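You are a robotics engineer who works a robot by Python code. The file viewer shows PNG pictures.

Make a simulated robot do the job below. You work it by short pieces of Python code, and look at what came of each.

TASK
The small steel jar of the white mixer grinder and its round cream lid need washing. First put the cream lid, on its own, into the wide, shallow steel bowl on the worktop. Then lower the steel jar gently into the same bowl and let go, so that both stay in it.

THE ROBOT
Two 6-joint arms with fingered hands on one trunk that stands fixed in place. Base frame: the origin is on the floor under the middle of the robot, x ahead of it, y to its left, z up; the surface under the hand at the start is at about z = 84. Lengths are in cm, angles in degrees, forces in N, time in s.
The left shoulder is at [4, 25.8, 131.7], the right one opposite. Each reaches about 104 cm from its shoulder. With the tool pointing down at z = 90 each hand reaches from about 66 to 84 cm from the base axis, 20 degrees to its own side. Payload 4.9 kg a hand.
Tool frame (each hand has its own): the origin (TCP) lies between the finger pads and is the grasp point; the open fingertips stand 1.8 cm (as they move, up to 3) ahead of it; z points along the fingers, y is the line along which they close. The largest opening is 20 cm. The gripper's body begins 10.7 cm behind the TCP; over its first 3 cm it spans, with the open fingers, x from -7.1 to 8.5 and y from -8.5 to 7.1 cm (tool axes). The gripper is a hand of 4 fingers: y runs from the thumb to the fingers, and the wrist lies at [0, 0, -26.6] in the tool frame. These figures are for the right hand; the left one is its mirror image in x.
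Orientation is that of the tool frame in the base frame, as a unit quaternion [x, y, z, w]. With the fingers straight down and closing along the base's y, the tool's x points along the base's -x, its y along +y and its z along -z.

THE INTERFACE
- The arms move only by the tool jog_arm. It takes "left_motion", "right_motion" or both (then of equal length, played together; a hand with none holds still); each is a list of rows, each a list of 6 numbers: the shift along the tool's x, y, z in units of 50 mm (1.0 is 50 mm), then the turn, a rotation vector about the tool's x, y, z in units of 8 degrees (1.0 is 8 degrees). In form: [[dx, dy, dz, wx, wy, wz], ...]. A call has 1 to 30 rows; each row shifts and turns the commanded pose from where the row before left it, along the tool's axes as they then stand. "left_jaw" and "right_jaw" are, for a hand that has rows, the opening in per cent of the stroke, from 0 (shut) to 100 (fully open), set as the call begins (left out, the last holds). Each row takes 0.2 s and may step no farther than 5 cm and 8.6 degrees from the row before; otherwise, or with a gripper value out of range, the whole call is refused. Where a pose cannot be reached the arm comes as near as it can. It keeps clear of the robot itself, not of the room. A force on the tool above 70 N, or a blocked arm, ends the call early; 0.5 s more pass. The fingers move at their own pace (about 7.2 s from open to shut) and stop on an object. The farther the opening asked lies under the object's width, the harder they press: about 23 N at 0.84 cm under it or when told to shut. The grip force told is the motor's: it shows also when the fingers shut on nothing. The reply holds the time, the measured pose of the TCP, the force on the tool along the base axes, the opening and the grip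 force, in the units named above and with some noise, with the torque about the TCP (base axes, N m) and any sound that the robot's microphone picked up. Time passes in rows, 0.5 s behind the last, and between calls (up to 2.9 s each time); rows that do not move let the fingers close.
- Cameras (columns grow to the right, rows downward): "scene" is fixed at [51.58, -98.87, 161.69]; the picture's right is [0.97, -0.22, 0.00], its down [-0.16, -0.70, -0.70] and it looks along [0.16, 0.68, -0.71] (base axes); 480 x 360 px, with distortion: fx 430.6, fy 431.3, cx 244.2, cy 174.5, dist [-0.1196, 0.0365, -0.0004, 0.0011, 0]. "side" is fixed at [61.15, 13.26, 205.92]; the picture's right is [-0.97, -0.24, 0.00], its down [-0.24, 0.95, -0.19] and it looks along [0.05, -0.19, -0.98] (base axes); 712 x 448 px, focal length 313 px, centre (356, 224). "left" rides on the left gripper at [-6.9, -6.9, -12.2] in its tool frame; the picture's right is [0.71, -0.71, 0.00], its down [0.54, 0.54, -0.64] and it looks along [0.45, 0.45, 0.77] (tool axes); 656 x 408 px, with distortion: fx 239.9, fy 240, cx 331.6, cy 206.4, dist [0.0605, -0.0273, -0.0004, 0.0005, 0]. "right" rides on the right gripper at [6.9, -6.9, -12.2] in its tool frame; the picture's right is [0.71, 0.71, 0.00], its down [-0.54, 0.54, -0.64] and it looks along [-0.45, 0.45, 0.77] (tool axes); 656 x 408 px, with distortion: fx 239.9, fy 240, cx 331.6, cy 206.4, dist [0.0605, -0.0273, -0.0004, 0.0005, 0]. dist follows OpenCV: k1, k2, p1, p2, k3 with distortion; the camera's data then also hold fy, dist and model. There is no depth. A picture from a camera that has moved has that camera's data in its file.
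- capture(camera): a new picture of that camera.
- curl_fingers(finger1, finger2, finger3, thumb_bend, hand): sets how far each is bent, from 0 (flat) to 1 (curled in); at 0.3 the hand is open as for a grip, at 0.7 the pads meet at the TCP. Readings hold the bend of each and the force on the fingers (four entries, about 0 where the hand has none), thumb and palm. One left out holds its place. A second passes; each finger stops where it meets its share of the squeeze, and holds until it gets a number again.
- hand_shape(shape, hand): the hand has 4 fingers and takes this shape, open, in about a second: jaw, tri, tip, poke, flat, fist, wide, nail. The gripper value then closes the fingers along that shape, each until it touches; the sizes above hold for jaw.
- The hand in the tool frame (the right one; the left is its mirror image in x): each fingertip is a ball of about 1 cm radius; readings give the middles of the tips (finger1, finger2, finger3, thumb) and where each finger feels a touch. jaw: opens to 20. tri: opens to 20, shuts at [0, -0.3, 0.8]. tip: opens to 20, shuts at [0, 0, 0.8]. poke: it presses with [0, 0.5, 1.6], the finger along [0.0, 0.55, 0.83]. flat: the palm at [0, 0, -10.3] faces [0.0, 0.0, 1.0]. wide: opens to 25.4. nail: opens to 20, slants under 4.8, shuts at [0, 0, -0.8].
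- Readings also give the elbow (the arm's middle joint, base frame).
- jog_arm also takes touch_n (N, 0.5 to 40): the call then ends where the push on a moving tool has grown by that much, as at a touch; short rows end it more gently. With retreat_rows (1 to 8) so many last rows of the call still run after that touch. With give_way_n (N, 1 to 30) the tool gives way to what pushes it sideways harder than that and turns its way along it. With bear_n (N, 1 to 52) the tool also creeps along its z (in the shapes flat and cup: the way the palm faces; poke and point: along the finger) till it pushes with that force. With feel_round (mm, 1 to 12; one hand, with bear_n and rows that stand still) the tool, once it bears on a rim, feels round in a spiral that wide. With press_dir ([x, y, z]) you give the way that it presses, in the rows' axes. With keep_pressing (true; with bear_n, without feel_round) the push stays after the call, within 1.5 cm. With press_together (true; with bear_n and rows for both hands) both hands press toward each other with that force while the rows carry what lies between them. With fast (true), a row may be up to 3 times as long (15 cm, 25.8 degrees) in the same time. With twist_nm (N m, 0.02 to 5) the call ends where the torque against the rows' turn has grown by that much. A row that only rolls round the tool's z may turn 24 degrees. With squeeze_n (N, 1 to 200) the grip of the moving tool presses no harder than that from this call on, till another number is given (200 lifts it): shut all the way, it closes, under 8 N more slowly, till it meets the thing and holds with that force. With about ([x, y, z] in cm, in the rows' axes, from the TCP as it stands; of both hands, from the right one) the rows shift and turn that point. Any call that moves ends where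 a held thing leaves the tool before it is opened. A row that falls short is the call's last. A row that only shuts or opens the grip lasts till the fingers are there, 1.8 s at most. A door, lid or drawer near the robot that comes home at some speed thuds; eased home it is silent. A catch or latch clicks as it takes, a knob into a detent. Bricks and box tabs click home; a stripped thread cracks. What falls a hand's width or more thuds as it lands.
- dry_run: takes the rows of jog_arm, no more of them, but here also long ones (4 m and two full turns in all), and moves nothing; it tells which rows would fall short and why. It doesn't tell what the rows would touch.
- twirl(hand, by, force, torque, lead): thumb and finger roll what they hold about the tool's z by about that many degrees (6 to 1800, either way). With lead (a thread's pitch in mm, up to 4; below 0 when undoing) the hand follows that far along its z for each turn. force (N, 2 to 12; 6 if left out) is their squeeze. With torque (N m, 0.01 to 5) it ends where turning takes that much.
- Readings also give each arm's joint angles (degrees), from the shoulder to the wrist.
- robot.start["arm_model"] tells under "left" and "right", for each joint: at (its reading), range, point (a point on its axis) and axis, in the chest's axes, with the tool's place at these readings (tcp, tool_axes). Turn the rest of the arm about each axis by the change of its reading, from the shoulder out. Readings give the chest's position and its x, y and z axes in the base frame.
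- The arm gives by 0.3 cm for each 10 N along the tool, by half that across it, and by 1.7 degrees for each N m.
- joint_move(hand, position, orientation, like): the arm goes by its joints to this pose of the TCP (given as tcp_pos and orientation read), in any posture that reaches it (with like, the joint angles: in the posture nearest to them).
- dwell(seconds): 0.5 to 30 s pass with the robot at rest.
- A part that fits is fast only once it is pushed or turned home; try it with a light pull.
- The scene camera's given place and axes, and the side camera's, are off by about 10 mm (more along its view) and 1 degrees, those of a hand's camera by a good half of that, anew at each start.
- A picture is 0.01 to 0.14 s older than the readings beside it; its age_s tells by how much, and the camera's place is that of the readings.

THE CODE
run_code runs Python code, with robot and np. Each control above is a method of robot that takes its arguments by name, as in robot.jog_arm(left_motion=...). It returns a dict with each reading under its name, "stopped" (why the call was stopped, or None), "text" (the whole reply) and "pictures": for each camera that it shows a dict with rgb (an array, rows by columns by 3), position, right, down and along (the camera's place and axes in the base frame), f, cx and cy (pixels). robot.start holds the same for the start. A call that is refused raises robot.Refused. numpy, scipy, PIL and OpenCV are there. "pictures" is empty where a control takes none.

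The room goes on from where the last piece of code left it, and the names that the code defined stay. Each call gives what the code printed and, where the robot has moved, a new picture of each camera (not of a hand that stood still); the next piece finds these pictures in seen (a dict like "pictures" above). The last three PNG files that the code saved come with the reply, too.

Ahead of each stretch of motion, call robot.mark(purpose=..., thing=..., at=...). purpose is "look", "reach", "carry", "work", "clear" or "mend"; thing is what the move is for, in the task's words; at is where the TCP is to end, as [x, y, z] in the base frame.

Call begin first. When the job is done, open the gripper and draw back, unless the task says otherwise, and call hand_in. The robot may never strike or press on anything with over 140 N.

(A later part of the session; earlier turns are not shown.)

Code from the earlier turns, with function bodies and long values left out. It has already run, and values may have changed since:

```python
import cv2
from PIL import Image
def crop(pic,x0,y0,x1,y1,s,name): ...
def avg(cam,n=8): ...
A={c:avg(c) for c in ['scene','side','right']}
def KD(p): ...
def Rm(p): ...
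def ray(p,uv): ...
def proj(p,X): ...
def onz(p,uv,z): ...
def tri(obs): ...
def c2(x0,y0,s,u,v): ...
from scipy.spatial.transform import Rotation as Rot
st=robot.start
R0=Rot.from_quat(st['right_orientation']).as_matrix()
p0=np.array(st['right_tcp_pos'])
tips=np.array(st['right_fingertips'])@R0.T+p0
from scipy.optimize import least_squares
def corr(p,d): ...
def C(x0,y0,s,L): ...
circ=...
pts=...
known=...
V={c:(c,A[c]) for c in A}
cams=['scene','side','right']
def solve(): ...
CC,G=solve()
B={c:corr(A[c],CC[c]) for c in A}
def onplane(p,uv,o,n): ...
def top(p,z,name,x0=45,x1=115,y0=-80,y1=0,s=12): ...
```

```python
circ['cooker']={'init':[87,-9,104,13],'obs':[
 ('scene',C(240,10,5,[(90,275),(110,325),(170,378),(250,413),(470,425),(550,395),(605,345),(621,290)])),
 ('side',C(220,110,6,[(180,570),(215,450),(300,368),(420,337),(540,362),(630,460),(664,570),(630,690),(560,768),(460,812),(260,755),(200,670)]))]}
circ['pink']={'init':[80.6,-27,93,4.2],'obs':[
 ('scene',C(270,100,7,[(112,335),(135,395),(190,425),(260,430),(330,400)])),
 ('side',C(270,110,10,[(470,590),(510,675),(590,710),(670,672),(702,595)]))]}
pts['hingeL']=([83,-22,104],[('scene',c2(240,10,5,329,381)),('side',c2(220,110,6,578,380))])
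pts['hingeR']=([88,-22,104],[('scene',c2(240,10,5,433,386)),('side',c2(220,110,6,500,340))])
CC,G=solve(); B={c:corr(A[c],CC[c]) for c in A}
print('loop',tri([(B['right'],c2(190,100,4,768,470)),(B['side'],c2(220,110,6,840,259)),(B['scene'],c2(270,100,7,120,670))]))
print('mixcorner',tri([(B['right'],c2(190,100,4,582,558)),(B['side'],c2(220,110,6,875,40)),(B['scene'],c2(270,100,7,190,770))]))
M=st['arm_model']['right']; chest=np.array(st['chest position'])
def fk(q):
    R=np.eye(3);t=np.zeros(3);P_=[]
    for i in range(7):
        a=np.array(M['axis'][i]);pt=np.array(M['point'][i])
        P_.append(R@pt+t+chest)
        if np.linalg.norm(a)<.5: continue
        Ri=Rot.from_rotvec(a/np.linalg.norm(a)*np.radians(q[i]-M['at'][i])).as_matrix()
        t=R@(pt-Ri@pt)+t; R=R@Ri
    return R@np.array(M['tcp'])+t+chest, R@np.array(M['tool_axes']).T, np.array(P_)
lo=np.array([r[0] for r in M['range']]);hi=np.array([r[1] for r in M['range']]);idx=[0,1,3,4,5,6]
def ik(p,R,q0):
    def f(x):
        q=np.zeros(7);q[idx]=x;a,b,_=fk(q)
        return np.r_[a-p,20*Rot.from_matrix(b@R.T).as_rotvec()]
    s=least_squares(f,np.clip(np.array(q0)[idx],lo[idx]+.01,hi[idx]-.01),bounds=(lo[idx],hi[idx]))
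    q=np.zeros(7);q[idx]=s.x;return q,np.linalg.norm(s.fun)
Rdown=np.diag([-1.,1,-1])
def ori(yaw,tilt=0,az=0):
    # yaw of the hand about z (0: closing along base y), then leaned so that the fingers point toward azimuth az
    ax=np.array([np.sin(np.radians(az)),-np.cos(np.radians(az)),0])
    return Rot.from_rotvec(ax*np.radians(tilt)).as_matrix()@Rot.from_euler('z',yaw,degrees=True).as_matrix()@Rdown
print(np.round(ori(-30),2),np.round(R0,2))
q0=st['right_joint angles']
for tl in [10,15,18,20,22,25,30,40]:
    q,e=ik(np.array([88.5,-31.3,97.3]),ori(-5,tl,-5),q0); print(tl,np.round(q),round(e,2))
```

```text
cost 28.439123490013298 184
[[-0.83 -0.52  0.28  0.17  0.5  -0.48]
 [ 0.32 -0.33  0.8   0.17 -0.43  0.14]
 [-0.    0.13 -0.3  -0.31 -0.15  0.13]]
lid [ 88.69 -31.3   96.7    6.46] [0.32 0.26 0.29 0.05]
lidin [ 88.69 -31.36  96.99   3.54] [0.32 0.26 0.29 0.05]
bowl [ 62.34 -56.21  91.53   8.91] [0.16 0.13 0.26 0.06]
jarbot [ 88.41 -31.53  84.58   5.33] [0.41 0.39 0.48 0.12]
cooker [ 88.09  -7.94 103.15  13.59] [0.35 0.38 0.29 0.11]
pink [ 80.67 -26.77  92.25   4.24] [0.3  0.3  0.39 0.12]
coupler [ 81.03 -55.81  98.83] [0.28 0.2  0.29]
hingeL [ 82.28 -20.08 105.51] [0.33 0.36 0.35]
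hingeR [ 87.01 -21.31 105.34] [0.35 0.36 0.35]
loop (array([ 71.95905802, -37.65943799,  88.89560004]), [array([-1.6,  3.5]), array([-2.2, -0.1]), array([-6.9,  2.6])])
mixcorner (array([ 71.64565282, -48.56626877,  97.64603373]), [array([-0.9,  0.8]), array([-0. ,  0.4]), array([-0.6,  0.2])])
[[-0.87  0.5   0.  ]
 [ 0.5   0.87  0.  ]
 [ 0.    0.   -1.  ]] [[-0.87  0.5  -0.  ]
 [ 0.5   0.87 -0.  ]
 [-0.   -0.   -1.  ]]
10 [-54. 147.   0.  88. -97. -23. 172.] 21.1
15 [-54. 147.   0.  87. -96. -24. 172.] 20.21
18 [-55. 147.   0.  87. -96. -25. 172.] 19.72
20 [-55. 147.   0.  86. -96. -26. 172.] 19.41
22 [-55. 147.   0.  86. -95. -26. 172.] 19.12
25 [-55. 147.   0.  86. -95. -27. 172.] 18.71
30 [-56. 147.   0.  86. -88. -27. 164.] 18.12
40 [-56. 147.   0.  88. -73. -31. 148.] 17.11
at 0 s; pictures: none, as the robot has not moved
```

```python
from scipy.spatial.transform import Slerp
def follow(pa,Ra,pb,Rb,q,n=15):
    sl=Slerp([0,1],Rot.from_matrix([Ra,Rb]));emax=0
    for t in np.linspace(0,1,n+1)[1:]:
        q,e=ik(pa+(pb-pa)*t,sl(t).as_matrix(),q);emax=max(emax,e)
    return q,emax
def rows_of(poses,p,R):
    rows=[]
    for pn,Rn in poses:
        rows.append(list(np.r_[R.T@(pn-p)/5,np.degrees(Rot.from_matrix(R.T@Rn).as_rotvec())/8])); p,R=pn,Rn
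    return [[float(x) for x in r] for r in rows]
print(fk(q0))
pl=np.array([88.5,-31.3,97.3])
for yaw in [-5,-50,-95]:
  for tl in [15,20,25,30,40]:
    q,e=follow(p0,R0,pl,ori(yaw,tl,-5),q0); print(yaw,tl,np.round(q),round(e,2))
for tl in [15,20,25,30]:
    print(tl,robot.dry_run(right_motion=rows_of([(pl,ori(-5,tl,-5))],p0,R0))['text'])
```

```text
(array([ 48.66116106, -55.30243983, 116.15533247]), array([[-8.68138566e-01,  4.96384842e-01,  1.76589335e-04],
       [ 4.96384533e-01,  8.68138276e-01, -9.57261359e-04],
       [-5.78224016e-04, -7.30129298e-04, -9.99999531e-01]]), array([[  3.99      , -18.1       , 131.78      ],
       [  3.99      , -25.74      , 131.78      ],
       [  4.63988898, -35.55623514, 137.13691815],
       [  9.39969917, -58.44745782, 149.23361733],
       [ 22.47015079, -59.3490915 , 148.15206699],
       [ 48.65646409, -55.27433782, 142.7353172 ],
       [ 48.65743585, -55.28015276, 137.23532036]]))
-5 15 [-55. 147.   0.  83.  54.  28.  -2.] 20.08
-5 20 [-55. 147.   0.  84.  62.  27. -11.] 19.38
-5 25 [-55. 147.   0.  85.  70.  27. -20.] 18.72
-5 30 [-56. 147.   0.  86.  78.  27. -30.] 18.13
-5 40 [-56. 147.   0.  88.  92.  31. -48.] 17.12
-50 15 [-55. 147.   0.  83.  54.  28.  43.] 20.08
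-50 20 [-55. 147.   0.  84.  62.  27.  34.] 19.38
-50 25 [-55. 147.   0.  85.  70.  27.  25.] 18.72
-50 30 [-56. 147.   0.  86.  78.  27.  15.] 18.13
-50 40 [-56. 147.   0.  88.  92.  31.  -3.] 17.12
-95 15 [-55. 147.   0.  83.  54.  28.  88.] 20.08
-95 20 [-55. 147.   0.  84.  62.  27.  79.] 19.38
-95 25 [-55. 147.   0.  85.  70.  27.  70.] 18.72
-95 30 [-56. 147.   0.  86.  78.  27.  60.] 18.13
-95 40 [-56. 147.   0.  88.  92.  31.  42.] 17.12
15 right hand would fall short: row 1 (row 1: joint 2 at its end (1 is at the shoulder); short by 35.3 cm and 20.0 degrees; no clear posture reaches the last pose from here; it does with the tool turned by [19.0, -23.0, 5.0] degrees about the base axes)
right fingertips at the last pose, as now bent (base frame): [[78.2, -30.4, 93.8], [89.6, -20.5, 96.7], [99.2, -32.2, 99.5], [87.8, -42.3, 96.6]]
20 right hand would fall short: row 1 (row 1: joint 2 at its end (1 is at the shoulder); short by 34.7 cm and 22.0 degrees; another posture of the arm reaches the last pose)
right fingertips at the last pose, as now bent (base frame): [[78.6, -30.4, 92.9], [89.7, -20.5, 96.7], [99.0, -32.2, 100.4], [87.8, -42.3, 96.6]]
25 right hand would fall short: row 1 (row 1: joint 2 at its end (1 is at the shoulder); short by 34.2 cm and 23.0 degrees; another posture of the arm reaches the last pose)
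right fingertips at the last pose, as now bent (base frame): [[79.0, -30.5, 92.1], [89.8, -20.5, 96.7], [98.7, -32.2, 101.3], [87.9, -42.3, 96.7]]
30 right hand would fall short: row 1 (row 1: joint 2 at its end (1 is at the shoulder); short by 33.6 cm and 26.0 degrees; another posture of the arm reaches the last pose)
right fingertips at the last pose, as now bent (base frame): [[79.5, -30.5, 91.3], [89.8, -20.5, 96.7], [98.3, -32.2, 102.2], [87.9, -42.3, 96.7]]
at 0 s; pictures: scene, side
```

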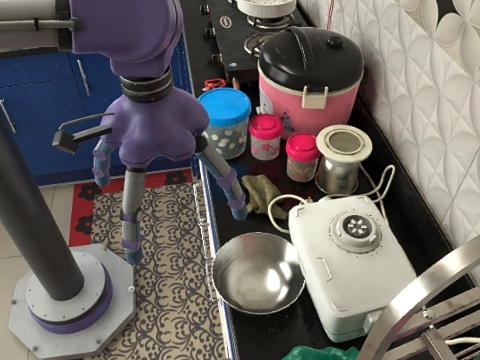

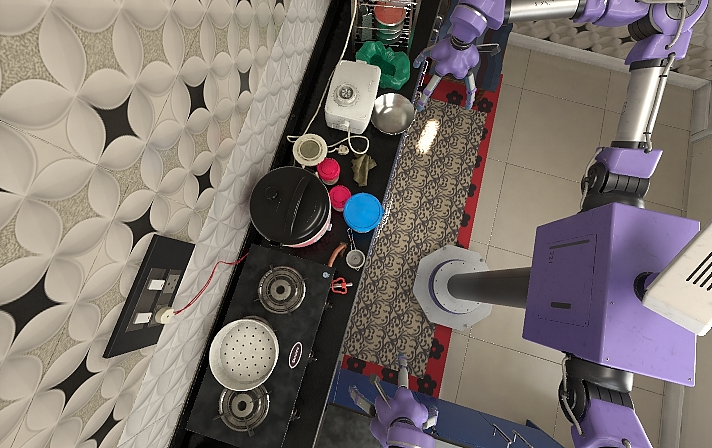

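```python
rng=np.random.default_rng(0)
def allik(p,R,n=60):
    S=[]
    for _ in range(n):
        q,e=ik(p,R,rng.uniform(lo,hi))
        if e<.05 and not any(np.abs(q-s).max()<2 for s in S): S.append(q)
    return sorted(S,key=lambda q:(round(q[0]),q[4]))
for nm,p,R in [('start',p0,R0),('lid22',pl,ori(-5,22,-5)),('lid30',pl,ori(-5,30,-5)),('pre',pl+[-6,0,12],ori(-5,25,-5)),('bowl0',np.array([62.3,-56.2,92]),ori(-30)),('bowl25',np.array([62.3,-56.2,92]),ori(-30,25,-30)),('bowl25b',np.array([62.3,-56.2,92]),ori(-5,25,-5))]:
    print(nm)
    for q in allik(p,R): print('  ',np.round(q),np.round(fk(q)[2][3]))
```

```text
start
   [ -7. 119.   0. 100. -91.  94. 101.] [  9. -58. 149.]
   [ -7. 119.   0. 100. 145. -94. -23.] [  9. -58. 149.]
lid22
   [ 64.   4.   0.  36.  29. -93. -60.] [ 39. -28. 118.]
   [ 64.   4.   0.  36. 153.  93.  64.] [ 39. -28. 118.]
lid30
   [ 54.   4.   0.  51.  28. -90. -61.] [ 36. -28. 113.]
   [ 54.   4.   0.  51. 154.  90.  66.] [ 36. -28. 113.]
pre
   [  56.    5.    0.   68.   45. -123.  -45.] [ 37. -29. 114.]
   [ 56.   5.   0.  68. 139. 123.  50.] [ 37. -29. 114.]
bowl0
   [-62. 146.   0.  70. -36.  55.  90.] [ 33. -47. 144.]
   [  36.   34.    0.   69.   82. -139.  -19.] [ 25. -47. 109.]
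   [ 36.  34.   0.  69. 155. 139.  55.] [ 25. -47. 109.]
bowl25
   [-50. 138.   0.  95. -97.  24. 159.] [ 27. -51. 147.]
   [-50. 138.   0.  95.  95. -24.  -8.] [ 27. -51. 147.]
   [  14.   42.    0.   95.   63. -106.  -25.] [ 14. -51. 106.]
bowl25b
   [-48. 130.   0.  93. -72.  18. 107.] [ 24. -54. 145.]
   [-48. 130.   0.  93. 118. -18. -64.] [ 24. -54. 145.]
   [  11.   50.    0.   93. -161.   94.   69.] [ 12. -54. 109.]
   [ 11.  50.   0.  93.  76. -94. -54.] [ 12. -54. 109.]
at 0 s; pictures: none, as the robot has not moved
```

```python
Rg=ori(25,25,25); ppre=np.array([81,-36,112.])
for nm,p,R in [('pre',ppre,Rg),('g',np.array([88.7,-31.3,96.4])-Rg[:,2]*1.8,Rg)]:
    print(nm,[np.round(q) for q in allik(p,R)])
for q1 in allik(ppre,Rg):
    print(np.round(q1))
    for t in np.linspace(0,1,11):
        a,b,c=fk(np.array(q0)*(1-t)+q1*t); print('  ',np.round(a),np.round(b[:,2],2),np.round(c[3]),np.round(c[5]))
crop(A['side'],320,0,520,130,5,'a.png')
crop(A['right'],0,60,240,408,3,'b.png')
```

```text
pre [array([  59.,   15.,    0.,   65.,   69., -129.,  -71.]), array([ 59.,  15.,   0.,  65., 157., 129.,  16.])]
g [array([ 63.,   9.,   0.,  37.,  46., -95., -94.])]
[  59.   15.    0.   65.   69. -129.  -71.]
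   [ 49. -55. 116.] [ 0. -0. -1.] [  9. -58. 149.] [ 49. -55. 143.]
   [ 59. -52. 120.] [ 0.42  0.3  -0.85] [  7. -61. 144.] [ 47. -60. 143.]
   [ 67. -52. 130.] [ 0.77  0.43 -0.47] [  7. -63. 137.] [ 46. -64. 142.]
   [ 71. -58. 140.] [ 0.95  0.32 -0.01] [  8. -63. 131.] [ 46. -67. 140.]
   [ 73. -68. 145.] [ 0.95 -0.    0.3 ] [ 10. -62. 125.] [ 47. -68. 137.]
   [ 73. -78. 143.] [ 0.87 -0.38  0.33] [ 13. -60. 120.] [ 50. -68. 134.]
   [ 74. -83. 134.] [ 0.78 -0.62  0.09] [ 18. -57. 116.] [ 53. -66. 132.]
   [ 77. -79. 123.] [ 0.73 -0.62 -0.29] [ 23. -53. 114.] [ 58. -62. 131.]
   [ 80. -67. 114.] [ 0.67 -0.4  -0.62] [ 28. -48. 113.] [ 63. -57. 131.]
   [ 82. -52. 111.] [ 0.56 -0.08 -0.82] [ 33. -42. 114.] [ 67. -50. 133.]
   [ 81. -36. 112.] [ 0.38  0.18 -0.91] [ 37. -36. 116.] [ 71. -41. 136.]
[ 59.  15.   0.  65. 157. 129.  16.]
   [ 49. -55. 116.] [ 0. -0. -1.] [  9. -58. 149.] [ 49. -55. 143.]
   [ 49. -45. 121.] [ 0.06  0.58 -0.81] [  7. -61. 144.] [ 47. -60. 143.]
   [ 49. -39. 134.] [ 0.09  0.95 -0.3 ] [  7. -63. 137.] [ 46. -64. 142.]
   [ 46. -42. 148.] [0.   0.95 0.33] [  8. -63. 131.] [ 46. -67. 140.]
   [ 42. -53. 158.] [-0.21  0.57  0.8 ] [ 10. -62. 125.] [ 47. -68. 137.]
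   [ 39. -69. 158.] [-0.42 -0.04  0.91] [ 13. -60. 120.] [ 50. -68. 134.]
   [ 40. -82. 148.] [-0.49 -0.62  0.61] [ 18. -57. 116.] [ 53. -66. 132.]
   [ 48. -87. 132.] [-0.36 -0.93  0.06] [ 23. -53. 114.] [ 58. -62. 131.]
   [ 61. -80. 117.] [-0.05 -0.86 -0.51] [ 28. -48. 113.] [ 63. -57. 131.]
   [ 74. -61. 110.] [ 0.26 -0.43 -0.87] [ 33. -42. 114.] [ 67. -49. 133.]
   [ 81. -36. 112.] [ 0.38  0.18 -0.91] [ 37. -36. 116.] [ 71. -41. 136.]
at 0 s; pictures: a.png, b.png
```

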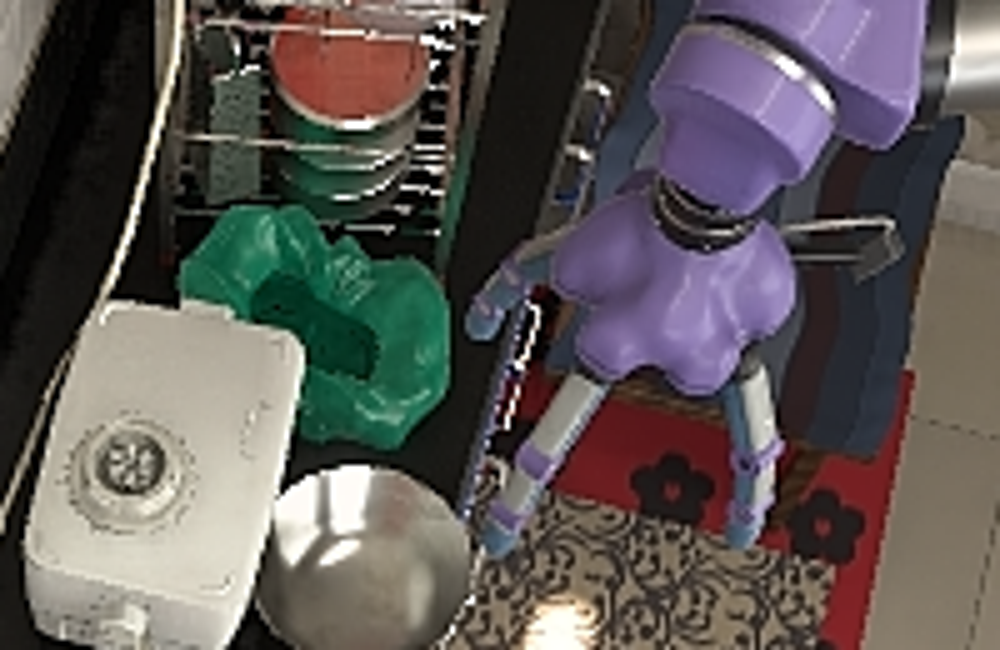

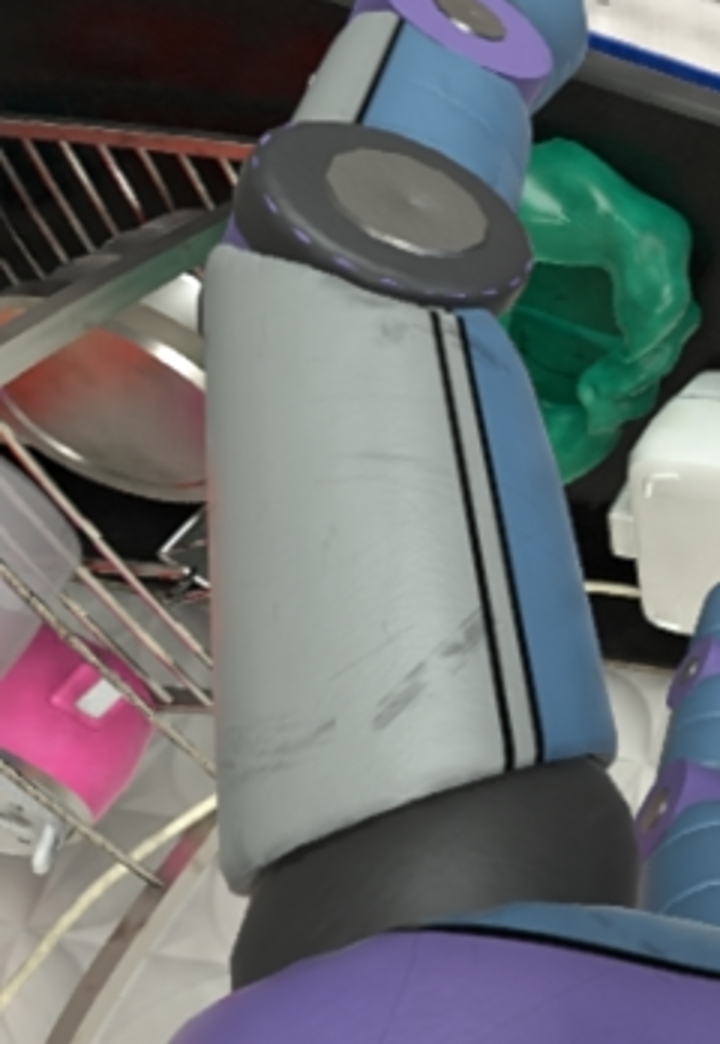

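```python
Rg=ori(22,25,22); p1=np.array([78,-37,114.])
S=allik(p1,Rg); print([np.round(q) for q in S])
qa=[q for q in S if q[5]<0][0]
robot.mark(purpose='reach',thing='cream lid',at=[88.0,-31.6,98.0])
try:
    r=robot.joint_move(hand='right',position=p1.tolist(),orientation=Rot.from_matrix(Rg).as_quat().tolist(),like=[float(x) for x in qa])
    print(r['text'])
except robot.Refused as e: print('refused',e)
```

```text
[array([  56.,   17.,    0.,   73.,   77., -138.,  -60.]), array([ 56.,  17.,   0.,  73., 153., 138.,  15.])]
time: 8.5
left_tcp_pos: [44.32, 40.5, 116.0]
left_orientation: [0.0, 1.0, 0.0, 0.0]
left_contact_force: [-0.5, -0.2, 0.0]
left_ft_torque: [-0.01, 0.0, 0.02]
left_grip_width: 19.98
left_gripper_force: 0.1
left_shape: jaw
left_bend: [0.3, 0.3, 0.3, 0.3]
left_finger forces: [0.0, 0.0, 0.0, 0.0, 0.1, 0.0]
left_fingertips: [[-10.97, 0.0, 0.77], [-0.04, 10.95, 0.83], [10.92, -0.09, 0.81], [0.01, -11.0, 0.77]]
left_joint angles: [-4.5, 133.6, 0.0, 119.8, -74.2, 77.7, -88.7]
left_elbow: [9.4, 52.92, 157.28]
right_tcp_pos: [78.0, -36.99, 114.08]
right_orientation: [-0.186, 0.958, 0.04, 0.215]
right_contact_force: [-0.8, 0.4, -0.4]
right_ft_torque: [0.02, -0.02, -0.03]
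right_grip_width: 19.99
right_gripper_force: 0.1
right_shape: jaw
right_bend: [0.3, 0.3, 0.3, 0.3]
right_finger forces: [0.0, 0.0, 0.0, 0.0, 0.0, 0.0]
right_fingertips: [[10.88, -0.05, 0.75], [0.09, 10.83, 0.77], [-10.9, 0.05, 0.82], [0.01, -10.94, 0.78]]
right_joint angles: [56.3, 17.3, 0.0, 73.7, 76.7, -137.4, -60.1]
right_elbow: [35.51, -37.01, 114.68]
chest position: [-0.01, 0.07, 131.78]
chest axes: [[1.0, 0.0, 0.0], [0.0, 1.0, 0.0], [0.0, 0.0, 1.0]]
at 8 s; pictures: scene, right, side
```

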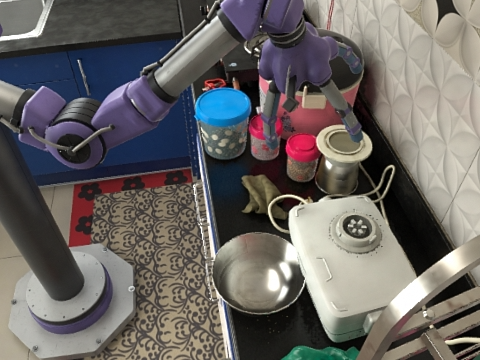

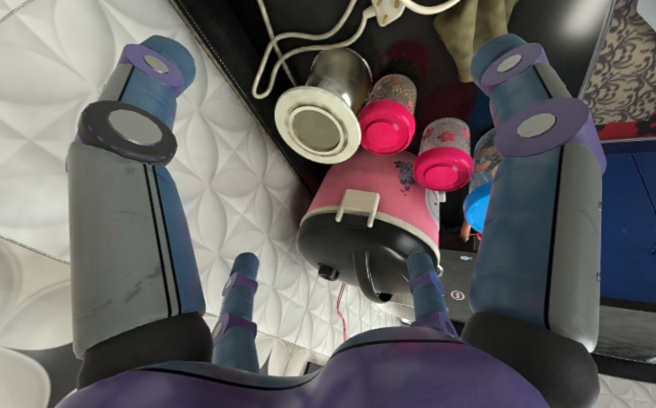

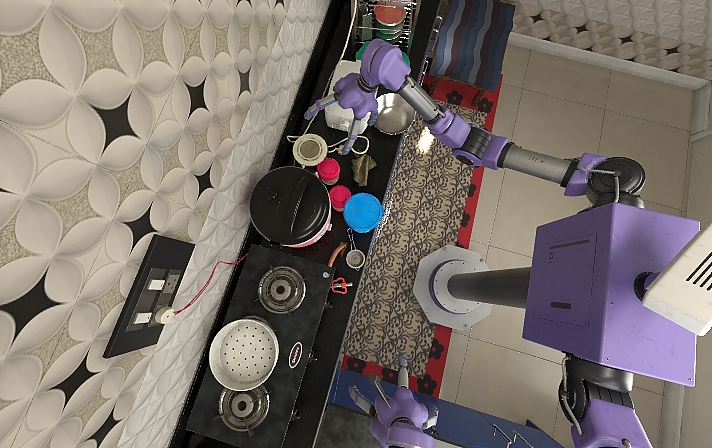

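```python
H1=avg('right'); S1=avg('scene'); D1=avg('side')
crop(H1,260,35,430,175,7,'a.png')
crop(S1,240,20,400,200,5,'b.png')
crop(D1,280,60,400,180,7,'c.png')
def pose(r): return np.array(r['right_tcp_pos']),Rot.from_quat(r['right_orientation']).as_matrix()
p,R=pose(r); t1=np.array(r['right_fingertips'])@R.T+p
print(proj(B['scene'],t1),proj(B['side'],t1))
```

```text
[[274.96595108 141.66071043]
 [281.06238702  77.3275277 ]
 [357.91261251  65.52659927]
 [358.99526206 133.70230655]] [[368.16173705 121.88776101]
 [343.11612409 149.96276187]
 [305.49966902 114.78736677]
 [334.10417862  87.99505142]]
at 8 s; pictures: a.png, b.png, c.png
```

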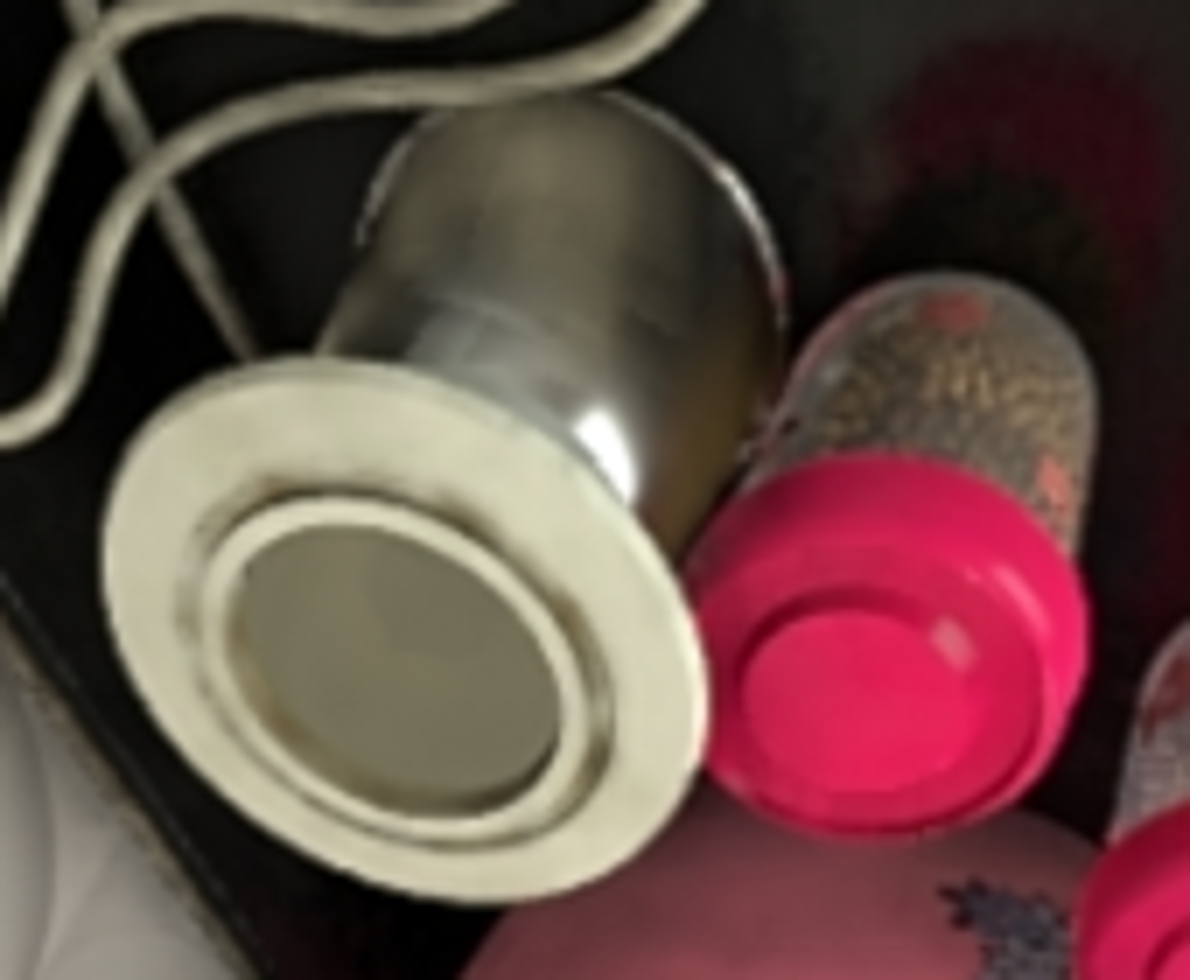

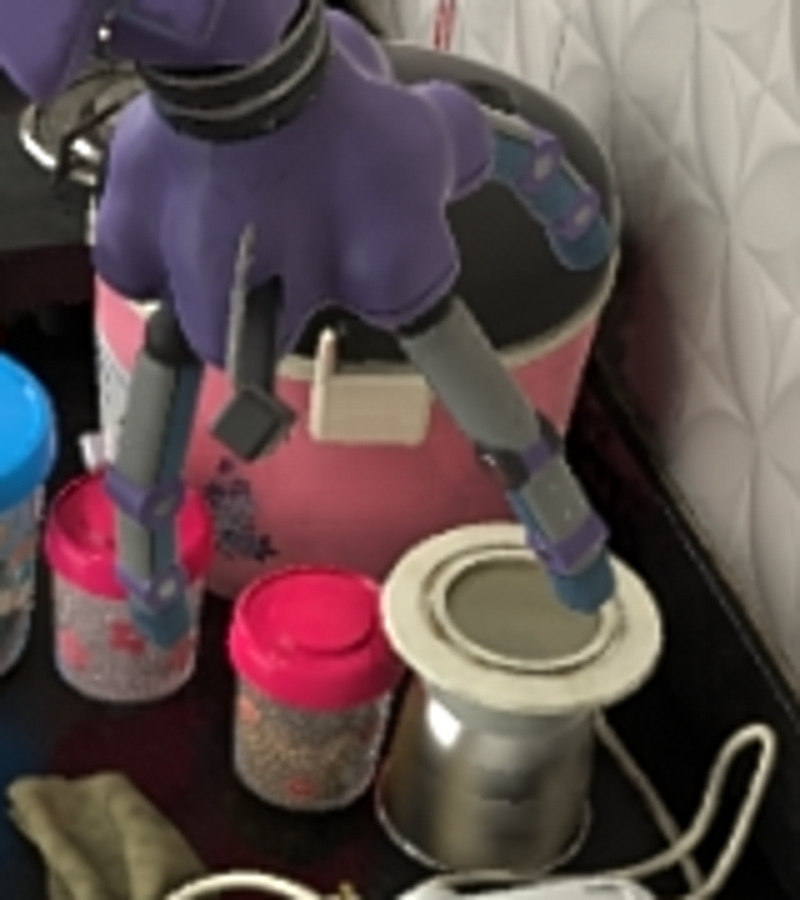

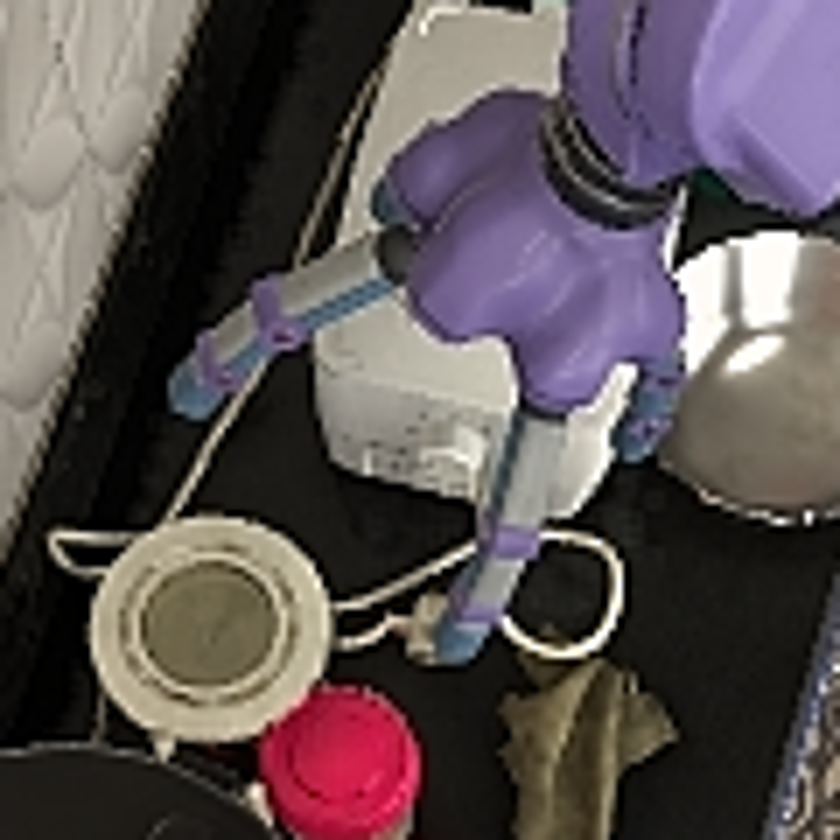

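```python
V['h1']=('right',H1)
circ['lid']['obs'].append(('h1',C(260,35,7,[(101,560),(125,455),(200,380),(310,357),(420,375),(540,432),(635,520),(695,625),(708,720),(675,815),(590,882),(480,904),(370,880),(250,808),(160,715),(115,630)])))
circ['lidin']['obs'].append(('h1',C(260,35,7,[(226,625),(255,555),(330,524),(420,543),(505,605),(558,700),(535,780),(450,818),(360,798),(265,720)])))
circ['jarbot']['obs'].append(('h1',C(260,35,7,[(358,240),(380,170),(425,118),(620,92),(690,135),(750,200),(784,290),(778,385)])))
circ['pink']['obs'].append(('h1',C(260,35,7,[(720,520),(780,470),(870,450),(970,475),(1050,540)])))
pts['hingeL'][1].append(('h1',(370,225))); pts['hingeR'][1].append(('h1',(338,220)))
known+= [('scene',t1[0],c2(240,20,5,163,620)),('scene',t1[2],c2(240,20,5,583,243)),('scene',t1[3],c2(240,20,5,585,585)),
 ('side',t1[1],c2(280,60,7,458,641)),('side',t1[2],c2(280,60,7,192,395)),('side',t1[0],c2(280,60,7,635,440))]
CC,G=solve(); B={c:corr(A[c],CC[c]) for c in A}
for cam,X,uv in known: print(cam,np.round(proj(B[cam],X)[0]-uv,1))
```

```text
cost 45.946827903102694 239
[[-1.25 -0.63 -0.39  0.13  0.02 -0.24]
 [ 0.48 -0.53 -0.67  0.5  -0.06  0.03]
 [-0.02  0.09 -0.41 -0.02 -0.23 -0.11]]
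lid [ 89.36 -31.    96.72   6.54] [0.13 0.12 0.17 0.04]
lidin [ 89.44 -31.    97.02   3.59] [0.14 0.13 0.18 0.03]
bowl [ 62.73 -56.1   91.21   9.03] [0.1  0.09 0.18 0.04]
jarbot [ 89.48 -30.98  84.09   5.38] [0.18 0.17 0.26 0.07]
cooker [ 88.78  -7.43 103.28  13.77] [0.14 0.2  0.19 0.08]
pink [ 81.4  -26.46  92.15   4.27] [0.13 0.16 0.28 0.09]
coupler [ 81.6  -55.75  98.75] [0.2  0.15 0.24]
hingeL [ 82.8  -19.72 105.48] [0.16 0.26 0.21]
hingeR [ 87.58 -20.91 105.49] [0.18 0.25 0.21]
scene [0.7 0.9]
scene [-1.1 -0.2]
scene [0.4 0. ]
side [-0.   0.1]
side [ 1.  -0.6]
side [1.3 0.3]
right [-0.3 -1.4]
right [ 0.7 -0.9]
scene [ 1.3 -0.7]
scene [-0.4 -0.3]
scene [ 0.1 -1.1]
side [-0.4 -1.3]
side [ 0.5 -0.7]
side [-0.9 -0.6]
at 8 s; pictures: none, as the robot has not moved
```

```python
from scipy.interpolate import PchipInterpolator
def path(p,R,way,step=2.5,astep=5,nmin=3):
    Ps=np.array([p]+[w[0] for w in way]); Rs=Rot.from_matrix([R]+[w[1] for w in way])
    c=np.maximum(np.linalg.norm(np.diff(Ps,axis=0),axis=1)/step,np.degrees((Rs[:-1].inv()*Rs[1:]).magnitude())/astep)+1e-6
    s=np.r_[0,np.cumsum(c)]; n=int(min(30,max(nmin,np.ceil(s[-1]*1.35))))
    t=np.linspace(0,1,n+1)[1:]; u=np.clip((0.3*t+0.7*(3*t**2-2*t**3))*s[-1],0,s[-1])
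    f=PchipInterpolator(s,Ps); sl=Slerp(s,Rs)
    return [(f(x),sl(x).as_matrix()) for x in u]
def show(r):
    print('\n'.join(l for l in r['text'].split('\n') if not l.startswith(('left','chest'))))
def go(way,step=2.5,astep=5,nmin=3,dry=False,**kw):
    global r
    p,R=pose(r); rows=rows_of(path(p,R,way,step,astep,nmin),p,R)
    if dry: print(len(rows),robot.dry_run(right_motion=rows)['text']); return
    r=robot.jog_arm(right_motion=rows,**kw); show(r)
Lc=np.array([89.4,-31.0,96.55])
pg=Lc-Rg[:,2]*1.8
print(np.round(ik(pg,Rg,r['right_joint angles'])[0]))
go([(pg-9*Rg[:,2],Rg),(pg,Rg)],dry=True)
robot.mark(purpose='reach',thing='cream lid',at=pg.tolist())
r=robot.curl_fingers(hand='right',finger2=0.39,thumb_bend=0.39,finger3=0.46); show(r)
```

```text
[ 65.   8.   0.  35.  43. -93. -91.]
12 every row is in reach
right fingertips at the last pose, as now bent (base frame): [[79.7, -34.8, 92.7], [84.8, -21.0, 97.3], [98.1, -27.4, 101.9], [93.0, -41.3, 97.3]]
time: 9.7
right_tcp_pos: [78.0, -37.01, 114.07]
right_orientation: [-0.185, 0.958, 0.041, 0.215]
right_contact_force: [0.2, -0.6, -0.2]
right_mean force: [-0.03, 0.12, -0.03]
right_ft_torque: [0.01, -0.02, 0.02]
right_grip_width: 13.32
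right_gripper_force: 0.1
right_shape: fingers
right_bend: [0.3, 0.35, 0.38, 0.33]
right_finger forces: [0.0, 0.0, 0.0, 0.1, 0.0, 0.0]
right_fingertips: [[10.88, -0.05, 0.75], [-0.03, 9.66, 0.93], [-8.83, 0.05, 1.18], [0.05, -9.98, 0.86]]
right_joint angles: [56.3, 17.3, 0.0, 73.7, 76.7, -137.4, -60.1]
right_elbow: [35.36, -36.9, 114.45]
at 10 s; pictures: scene, right, side
```

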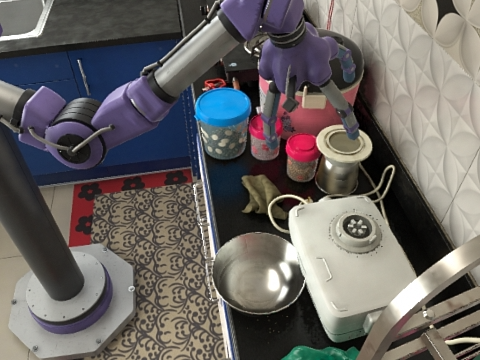

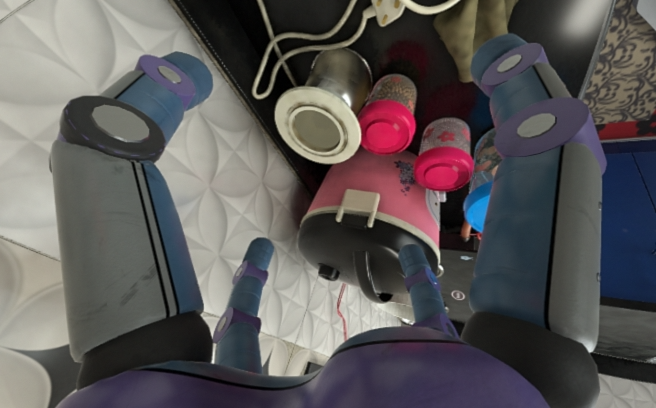

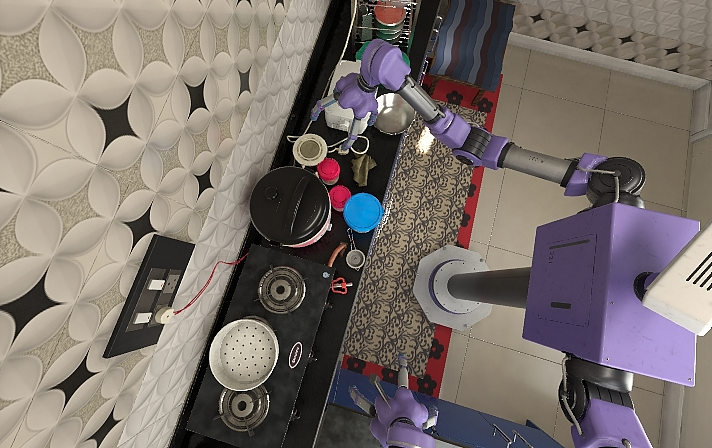

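```python
go([(pg-10*Rg[:,2],Rg),(pg-4*Rg[:,2],Rg)],step=2,squeeze_n=8)
```

```text
time: 12.5
right_tcp_pos: [87.04, -31.82, 101.74]
right_orientation: [-0.186, 0.959, 0.043, 0.209]
right_contact_force: [0.9, 0.0, 0.6]
right_ft_torque: [0.01, -0.01, 0.05]
right_grip_width: 12.46
right_gripper_force: 0.1
right_shape: fingers
right_bend: [0.3, 0.39, 0.4, 0.38]
right_finger forces: [0.0, 0.0, 0.1, 0.0, 0.0, 0.0]
right_fingertips: [[10.88, -0.05, 0.75], [0.0, 8.77, 0.9], [-8.49, -0.03, 1.22], [0.04, -8.66, 0.87]]
right_joint angles: [62.0, 8.8, 0.0, 44.8, 48.2, -103.0, -85.0]
right_elbow: [38.05, -31.69, 117.23]
right joints allow a turn about the tool's z of: [250.0, -80.0]
at 13 s; pictures: scene, right, side
```

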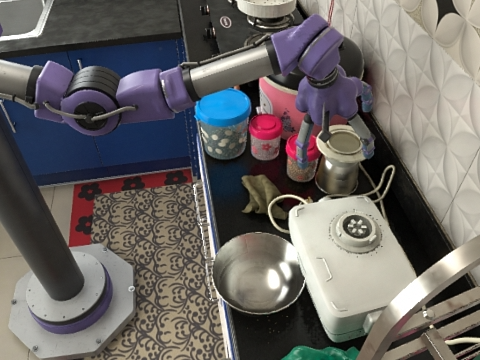

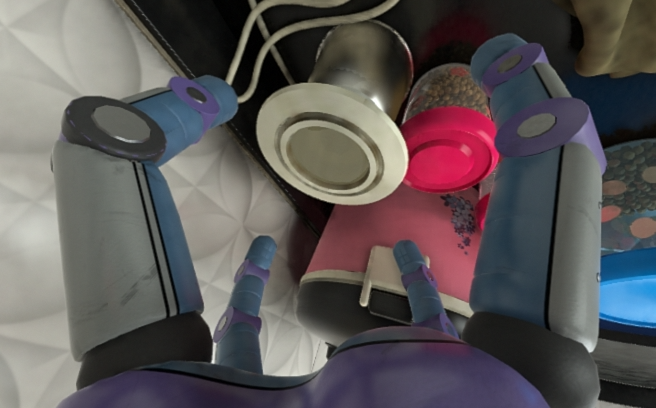

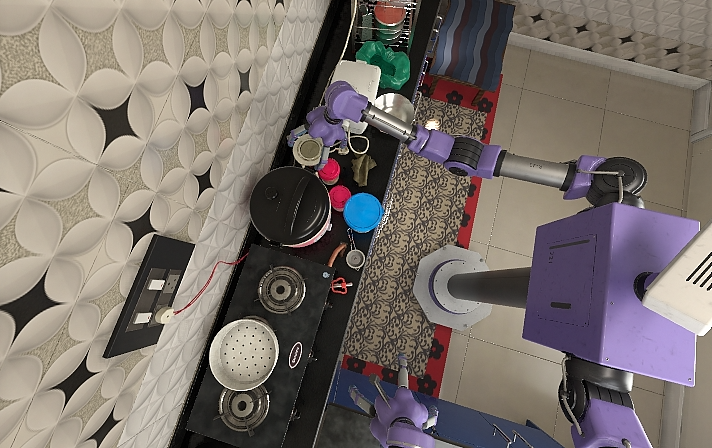

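```python
H2=avg('right'); S2=avg('scene'); D2=avg('side')
crop(H2,245,15,425,215,6,'a.png')
crop(S2,275,60,395,200,7,'b.png')
crop(D2,275,80,385,190,8,'c.png')
rr=robot.capture(camera='right'); show(rr)
```

```text
taken
at 13 s; pictures: a.png, b.png, c.png
```

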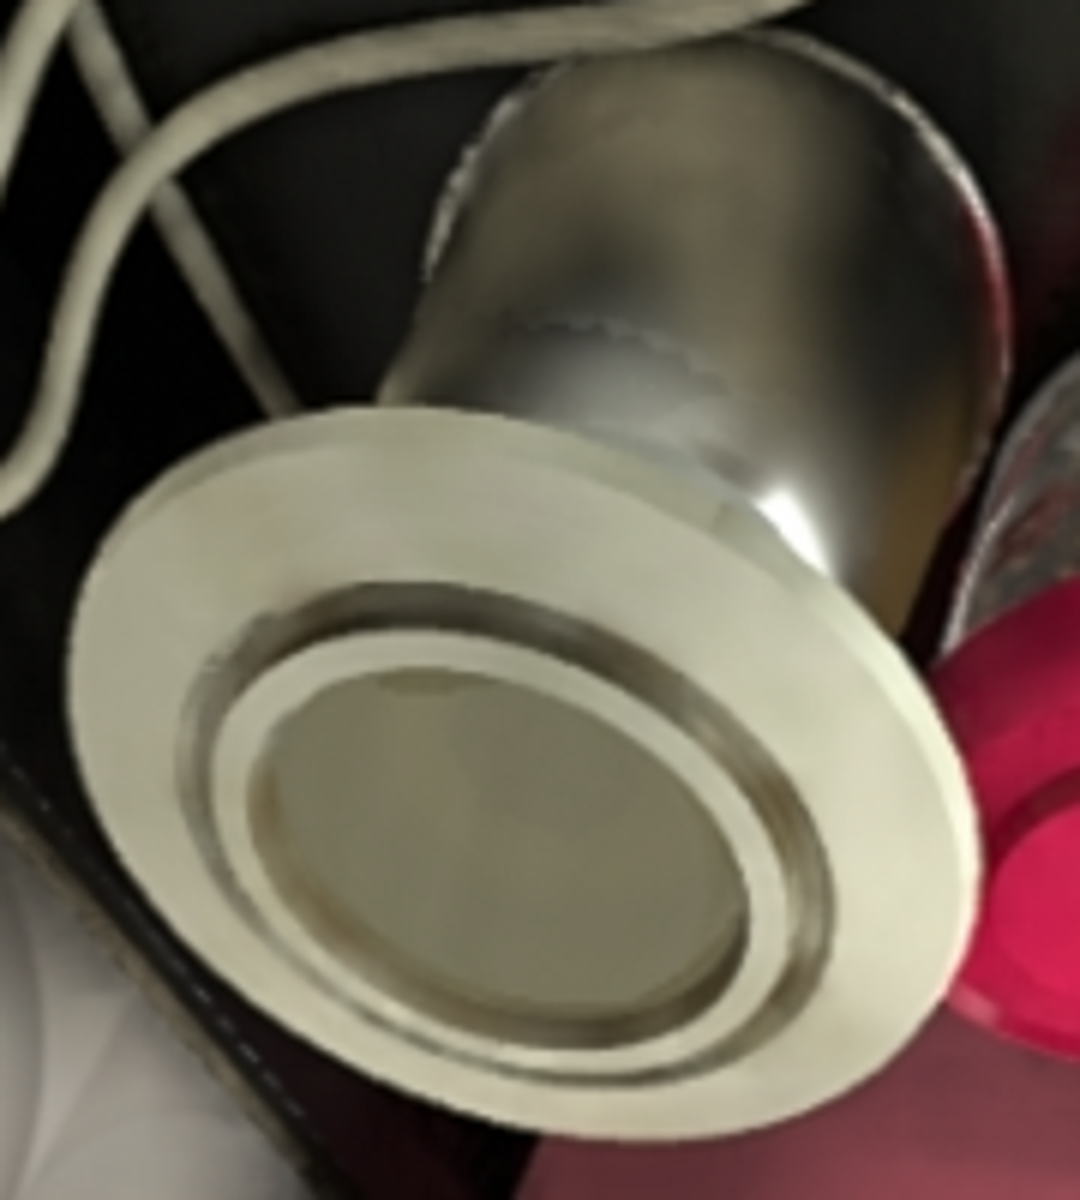

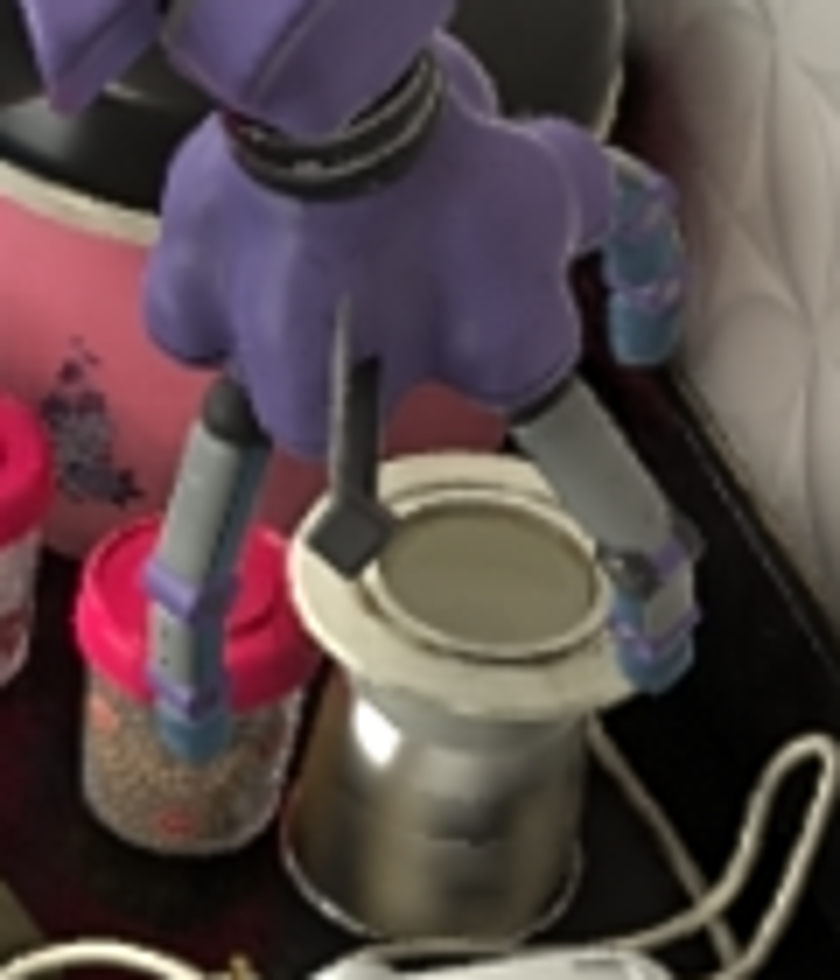

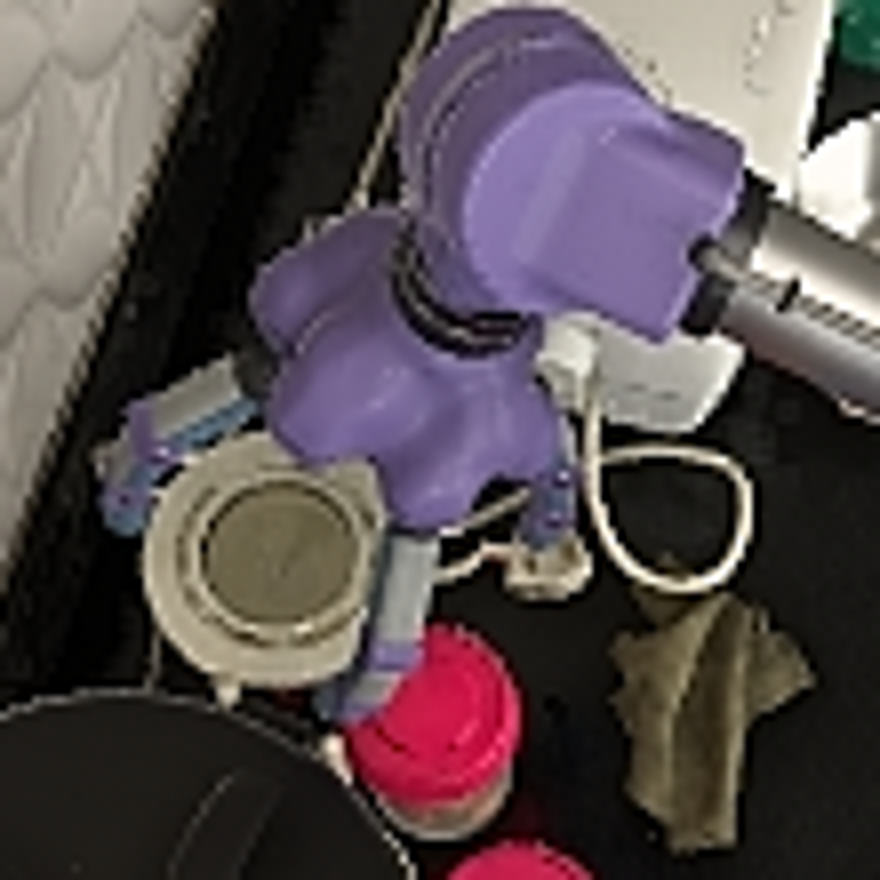

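```python
V['h2']=('right',H2)
circ['lid']['obs'].append(('h2',C(245,15,6,[(68,680),(105,545),(210,460),(340,436),(500,452),(640,497),(780,585),(890,695),(955,810),(972,920),(925,1030),(820,1108),(660,1141),(500,1118),(340,1045),(200,935),(105,810)])))
circ['lidin']['obs'].append(('h2',C(245,15,6,[(245,795),(275,720),(340,680),(420,666),(540,692),(650,760),(725,850),(750,930),(720,1005),(600,1050),(470,1028),(350,960),(272,870)])))
circ['jarbot']['obs'].append(('h2',C(245,15,6,[(422,275),(450,180),(500,105),(560,62),(780,33),(880,75),(960,160),(1003,260),(1013,350),(995,440)])))
circ['ringout']={'init':[89.4,-31,97,4],'obs':[('h2',C(245,15,6,[(212,780),(240,700),(320,646),(420,630),(550,657),(680,738),(760,840),(790,930),(755,1020),(610,1075),(460,1050),(320,968),(240,875)])),
 ('h1',C(260,35,7,[(202,615),(235,535),(325,495),(430,520),(525,590),(584,700),(555,795),(455,838)]))]}
pts['hingeL'][1].append(('h2',(406.5,314)) ) if False else None
p,R=pose(r); t2=np.array(r['right_fingertips'])@R.T+p
known+=[('scene',t2[0],c2(275,60,7,192,730)),('scene',t2[2],c2(275,60,7,645,335)),('scene',t2[3],c2(275,60,7,655,660))]
CC,G=solve(); B={c:corr(A[c],CC[c]) for c in A}
for cam,X,uv in known[-3:]: print(cam,np.round(proj(B[cam],X)[0]-uv,1))
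h=corr(H2,CC['right'])
# lower edge of the brim
for uv in C(245,15,6,[(200,440),(340,406),(500,416),(640,455),(780,540)]):
    print([ (z,round(np.linalg.norm(onz(h,uv,z)[:2]-G['lid'][:2]),2)) for z in (96.2,96.4,96.6)])
```

```text
cost 99.11418169882646 306
[[-1.47 -0.76 -0.44  0.23 -0.19 -0.03]
 [ 0.71 -0.31 -1.32  0.51  0.09  0.21]
 [-0.01 -0.   -0.38  0.21 -0.14  0.3 ]]
lid [ 89.75 -30.72  96.49   6.55] [0.1  0.11 0.12 0.03]
lidin [ 89.62 -30.89  96.93   3.65] [0.11 0.12 0.13 0.03]
bowl [ 62.89 -56.15  91.19   9.04] [0.09 0.08 0.16 0.04]
jarbot [ 89.72 -30.87  84.08   5.44] [0.11 0.12 0.18 0.05]
cooker [ 88.96  -7.12 103.15  13.86] [0.13 0.18 0.16 0.07]
pink [ 81.61 -26.33  92.     4.31] [0.11 0.15 0.26 0.09]
ringout [ 89.49 -31.    97.11   4.16] [0.22 0.23 0.26 0.07]
coupler [ 81.8  -55.7   98.77] [0.19 0.14 0.22]
hingeL [ 82.95 -19.51 105.35] [0.15 0.25 0.2 ]
hingeR [ 87.76 -20.69 105.39] [0.18 0.25 0.2 ]
scene [ 1.3 -0.4]
scene [-0.2  0.3]
scene [-0.9 -0.5]
[(96.2, np.float64(6.73)), (96.4, np.float64(6.79)), (96.6, np.float64(6.86))]
[(96.2, np.float64(6.68)), (96.4, np.float64(6.78)), (96.6, np.float64(6.89))]
[(96.2, np.float64(6.66)), (96.4, np.float64(6.79)), (96.6, np.float64(6.92))]
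[(96.2, np.float64(6.7)), (96.4, np.float64(6.84)), (96.6, np.float64(6.98))]
[(96.2, np.float64(6.65)), (96.4, np.float64(6.79)), (96.6, np.float64(6.92))]
at 13 s; pictures: none, as the robot has not moved
```

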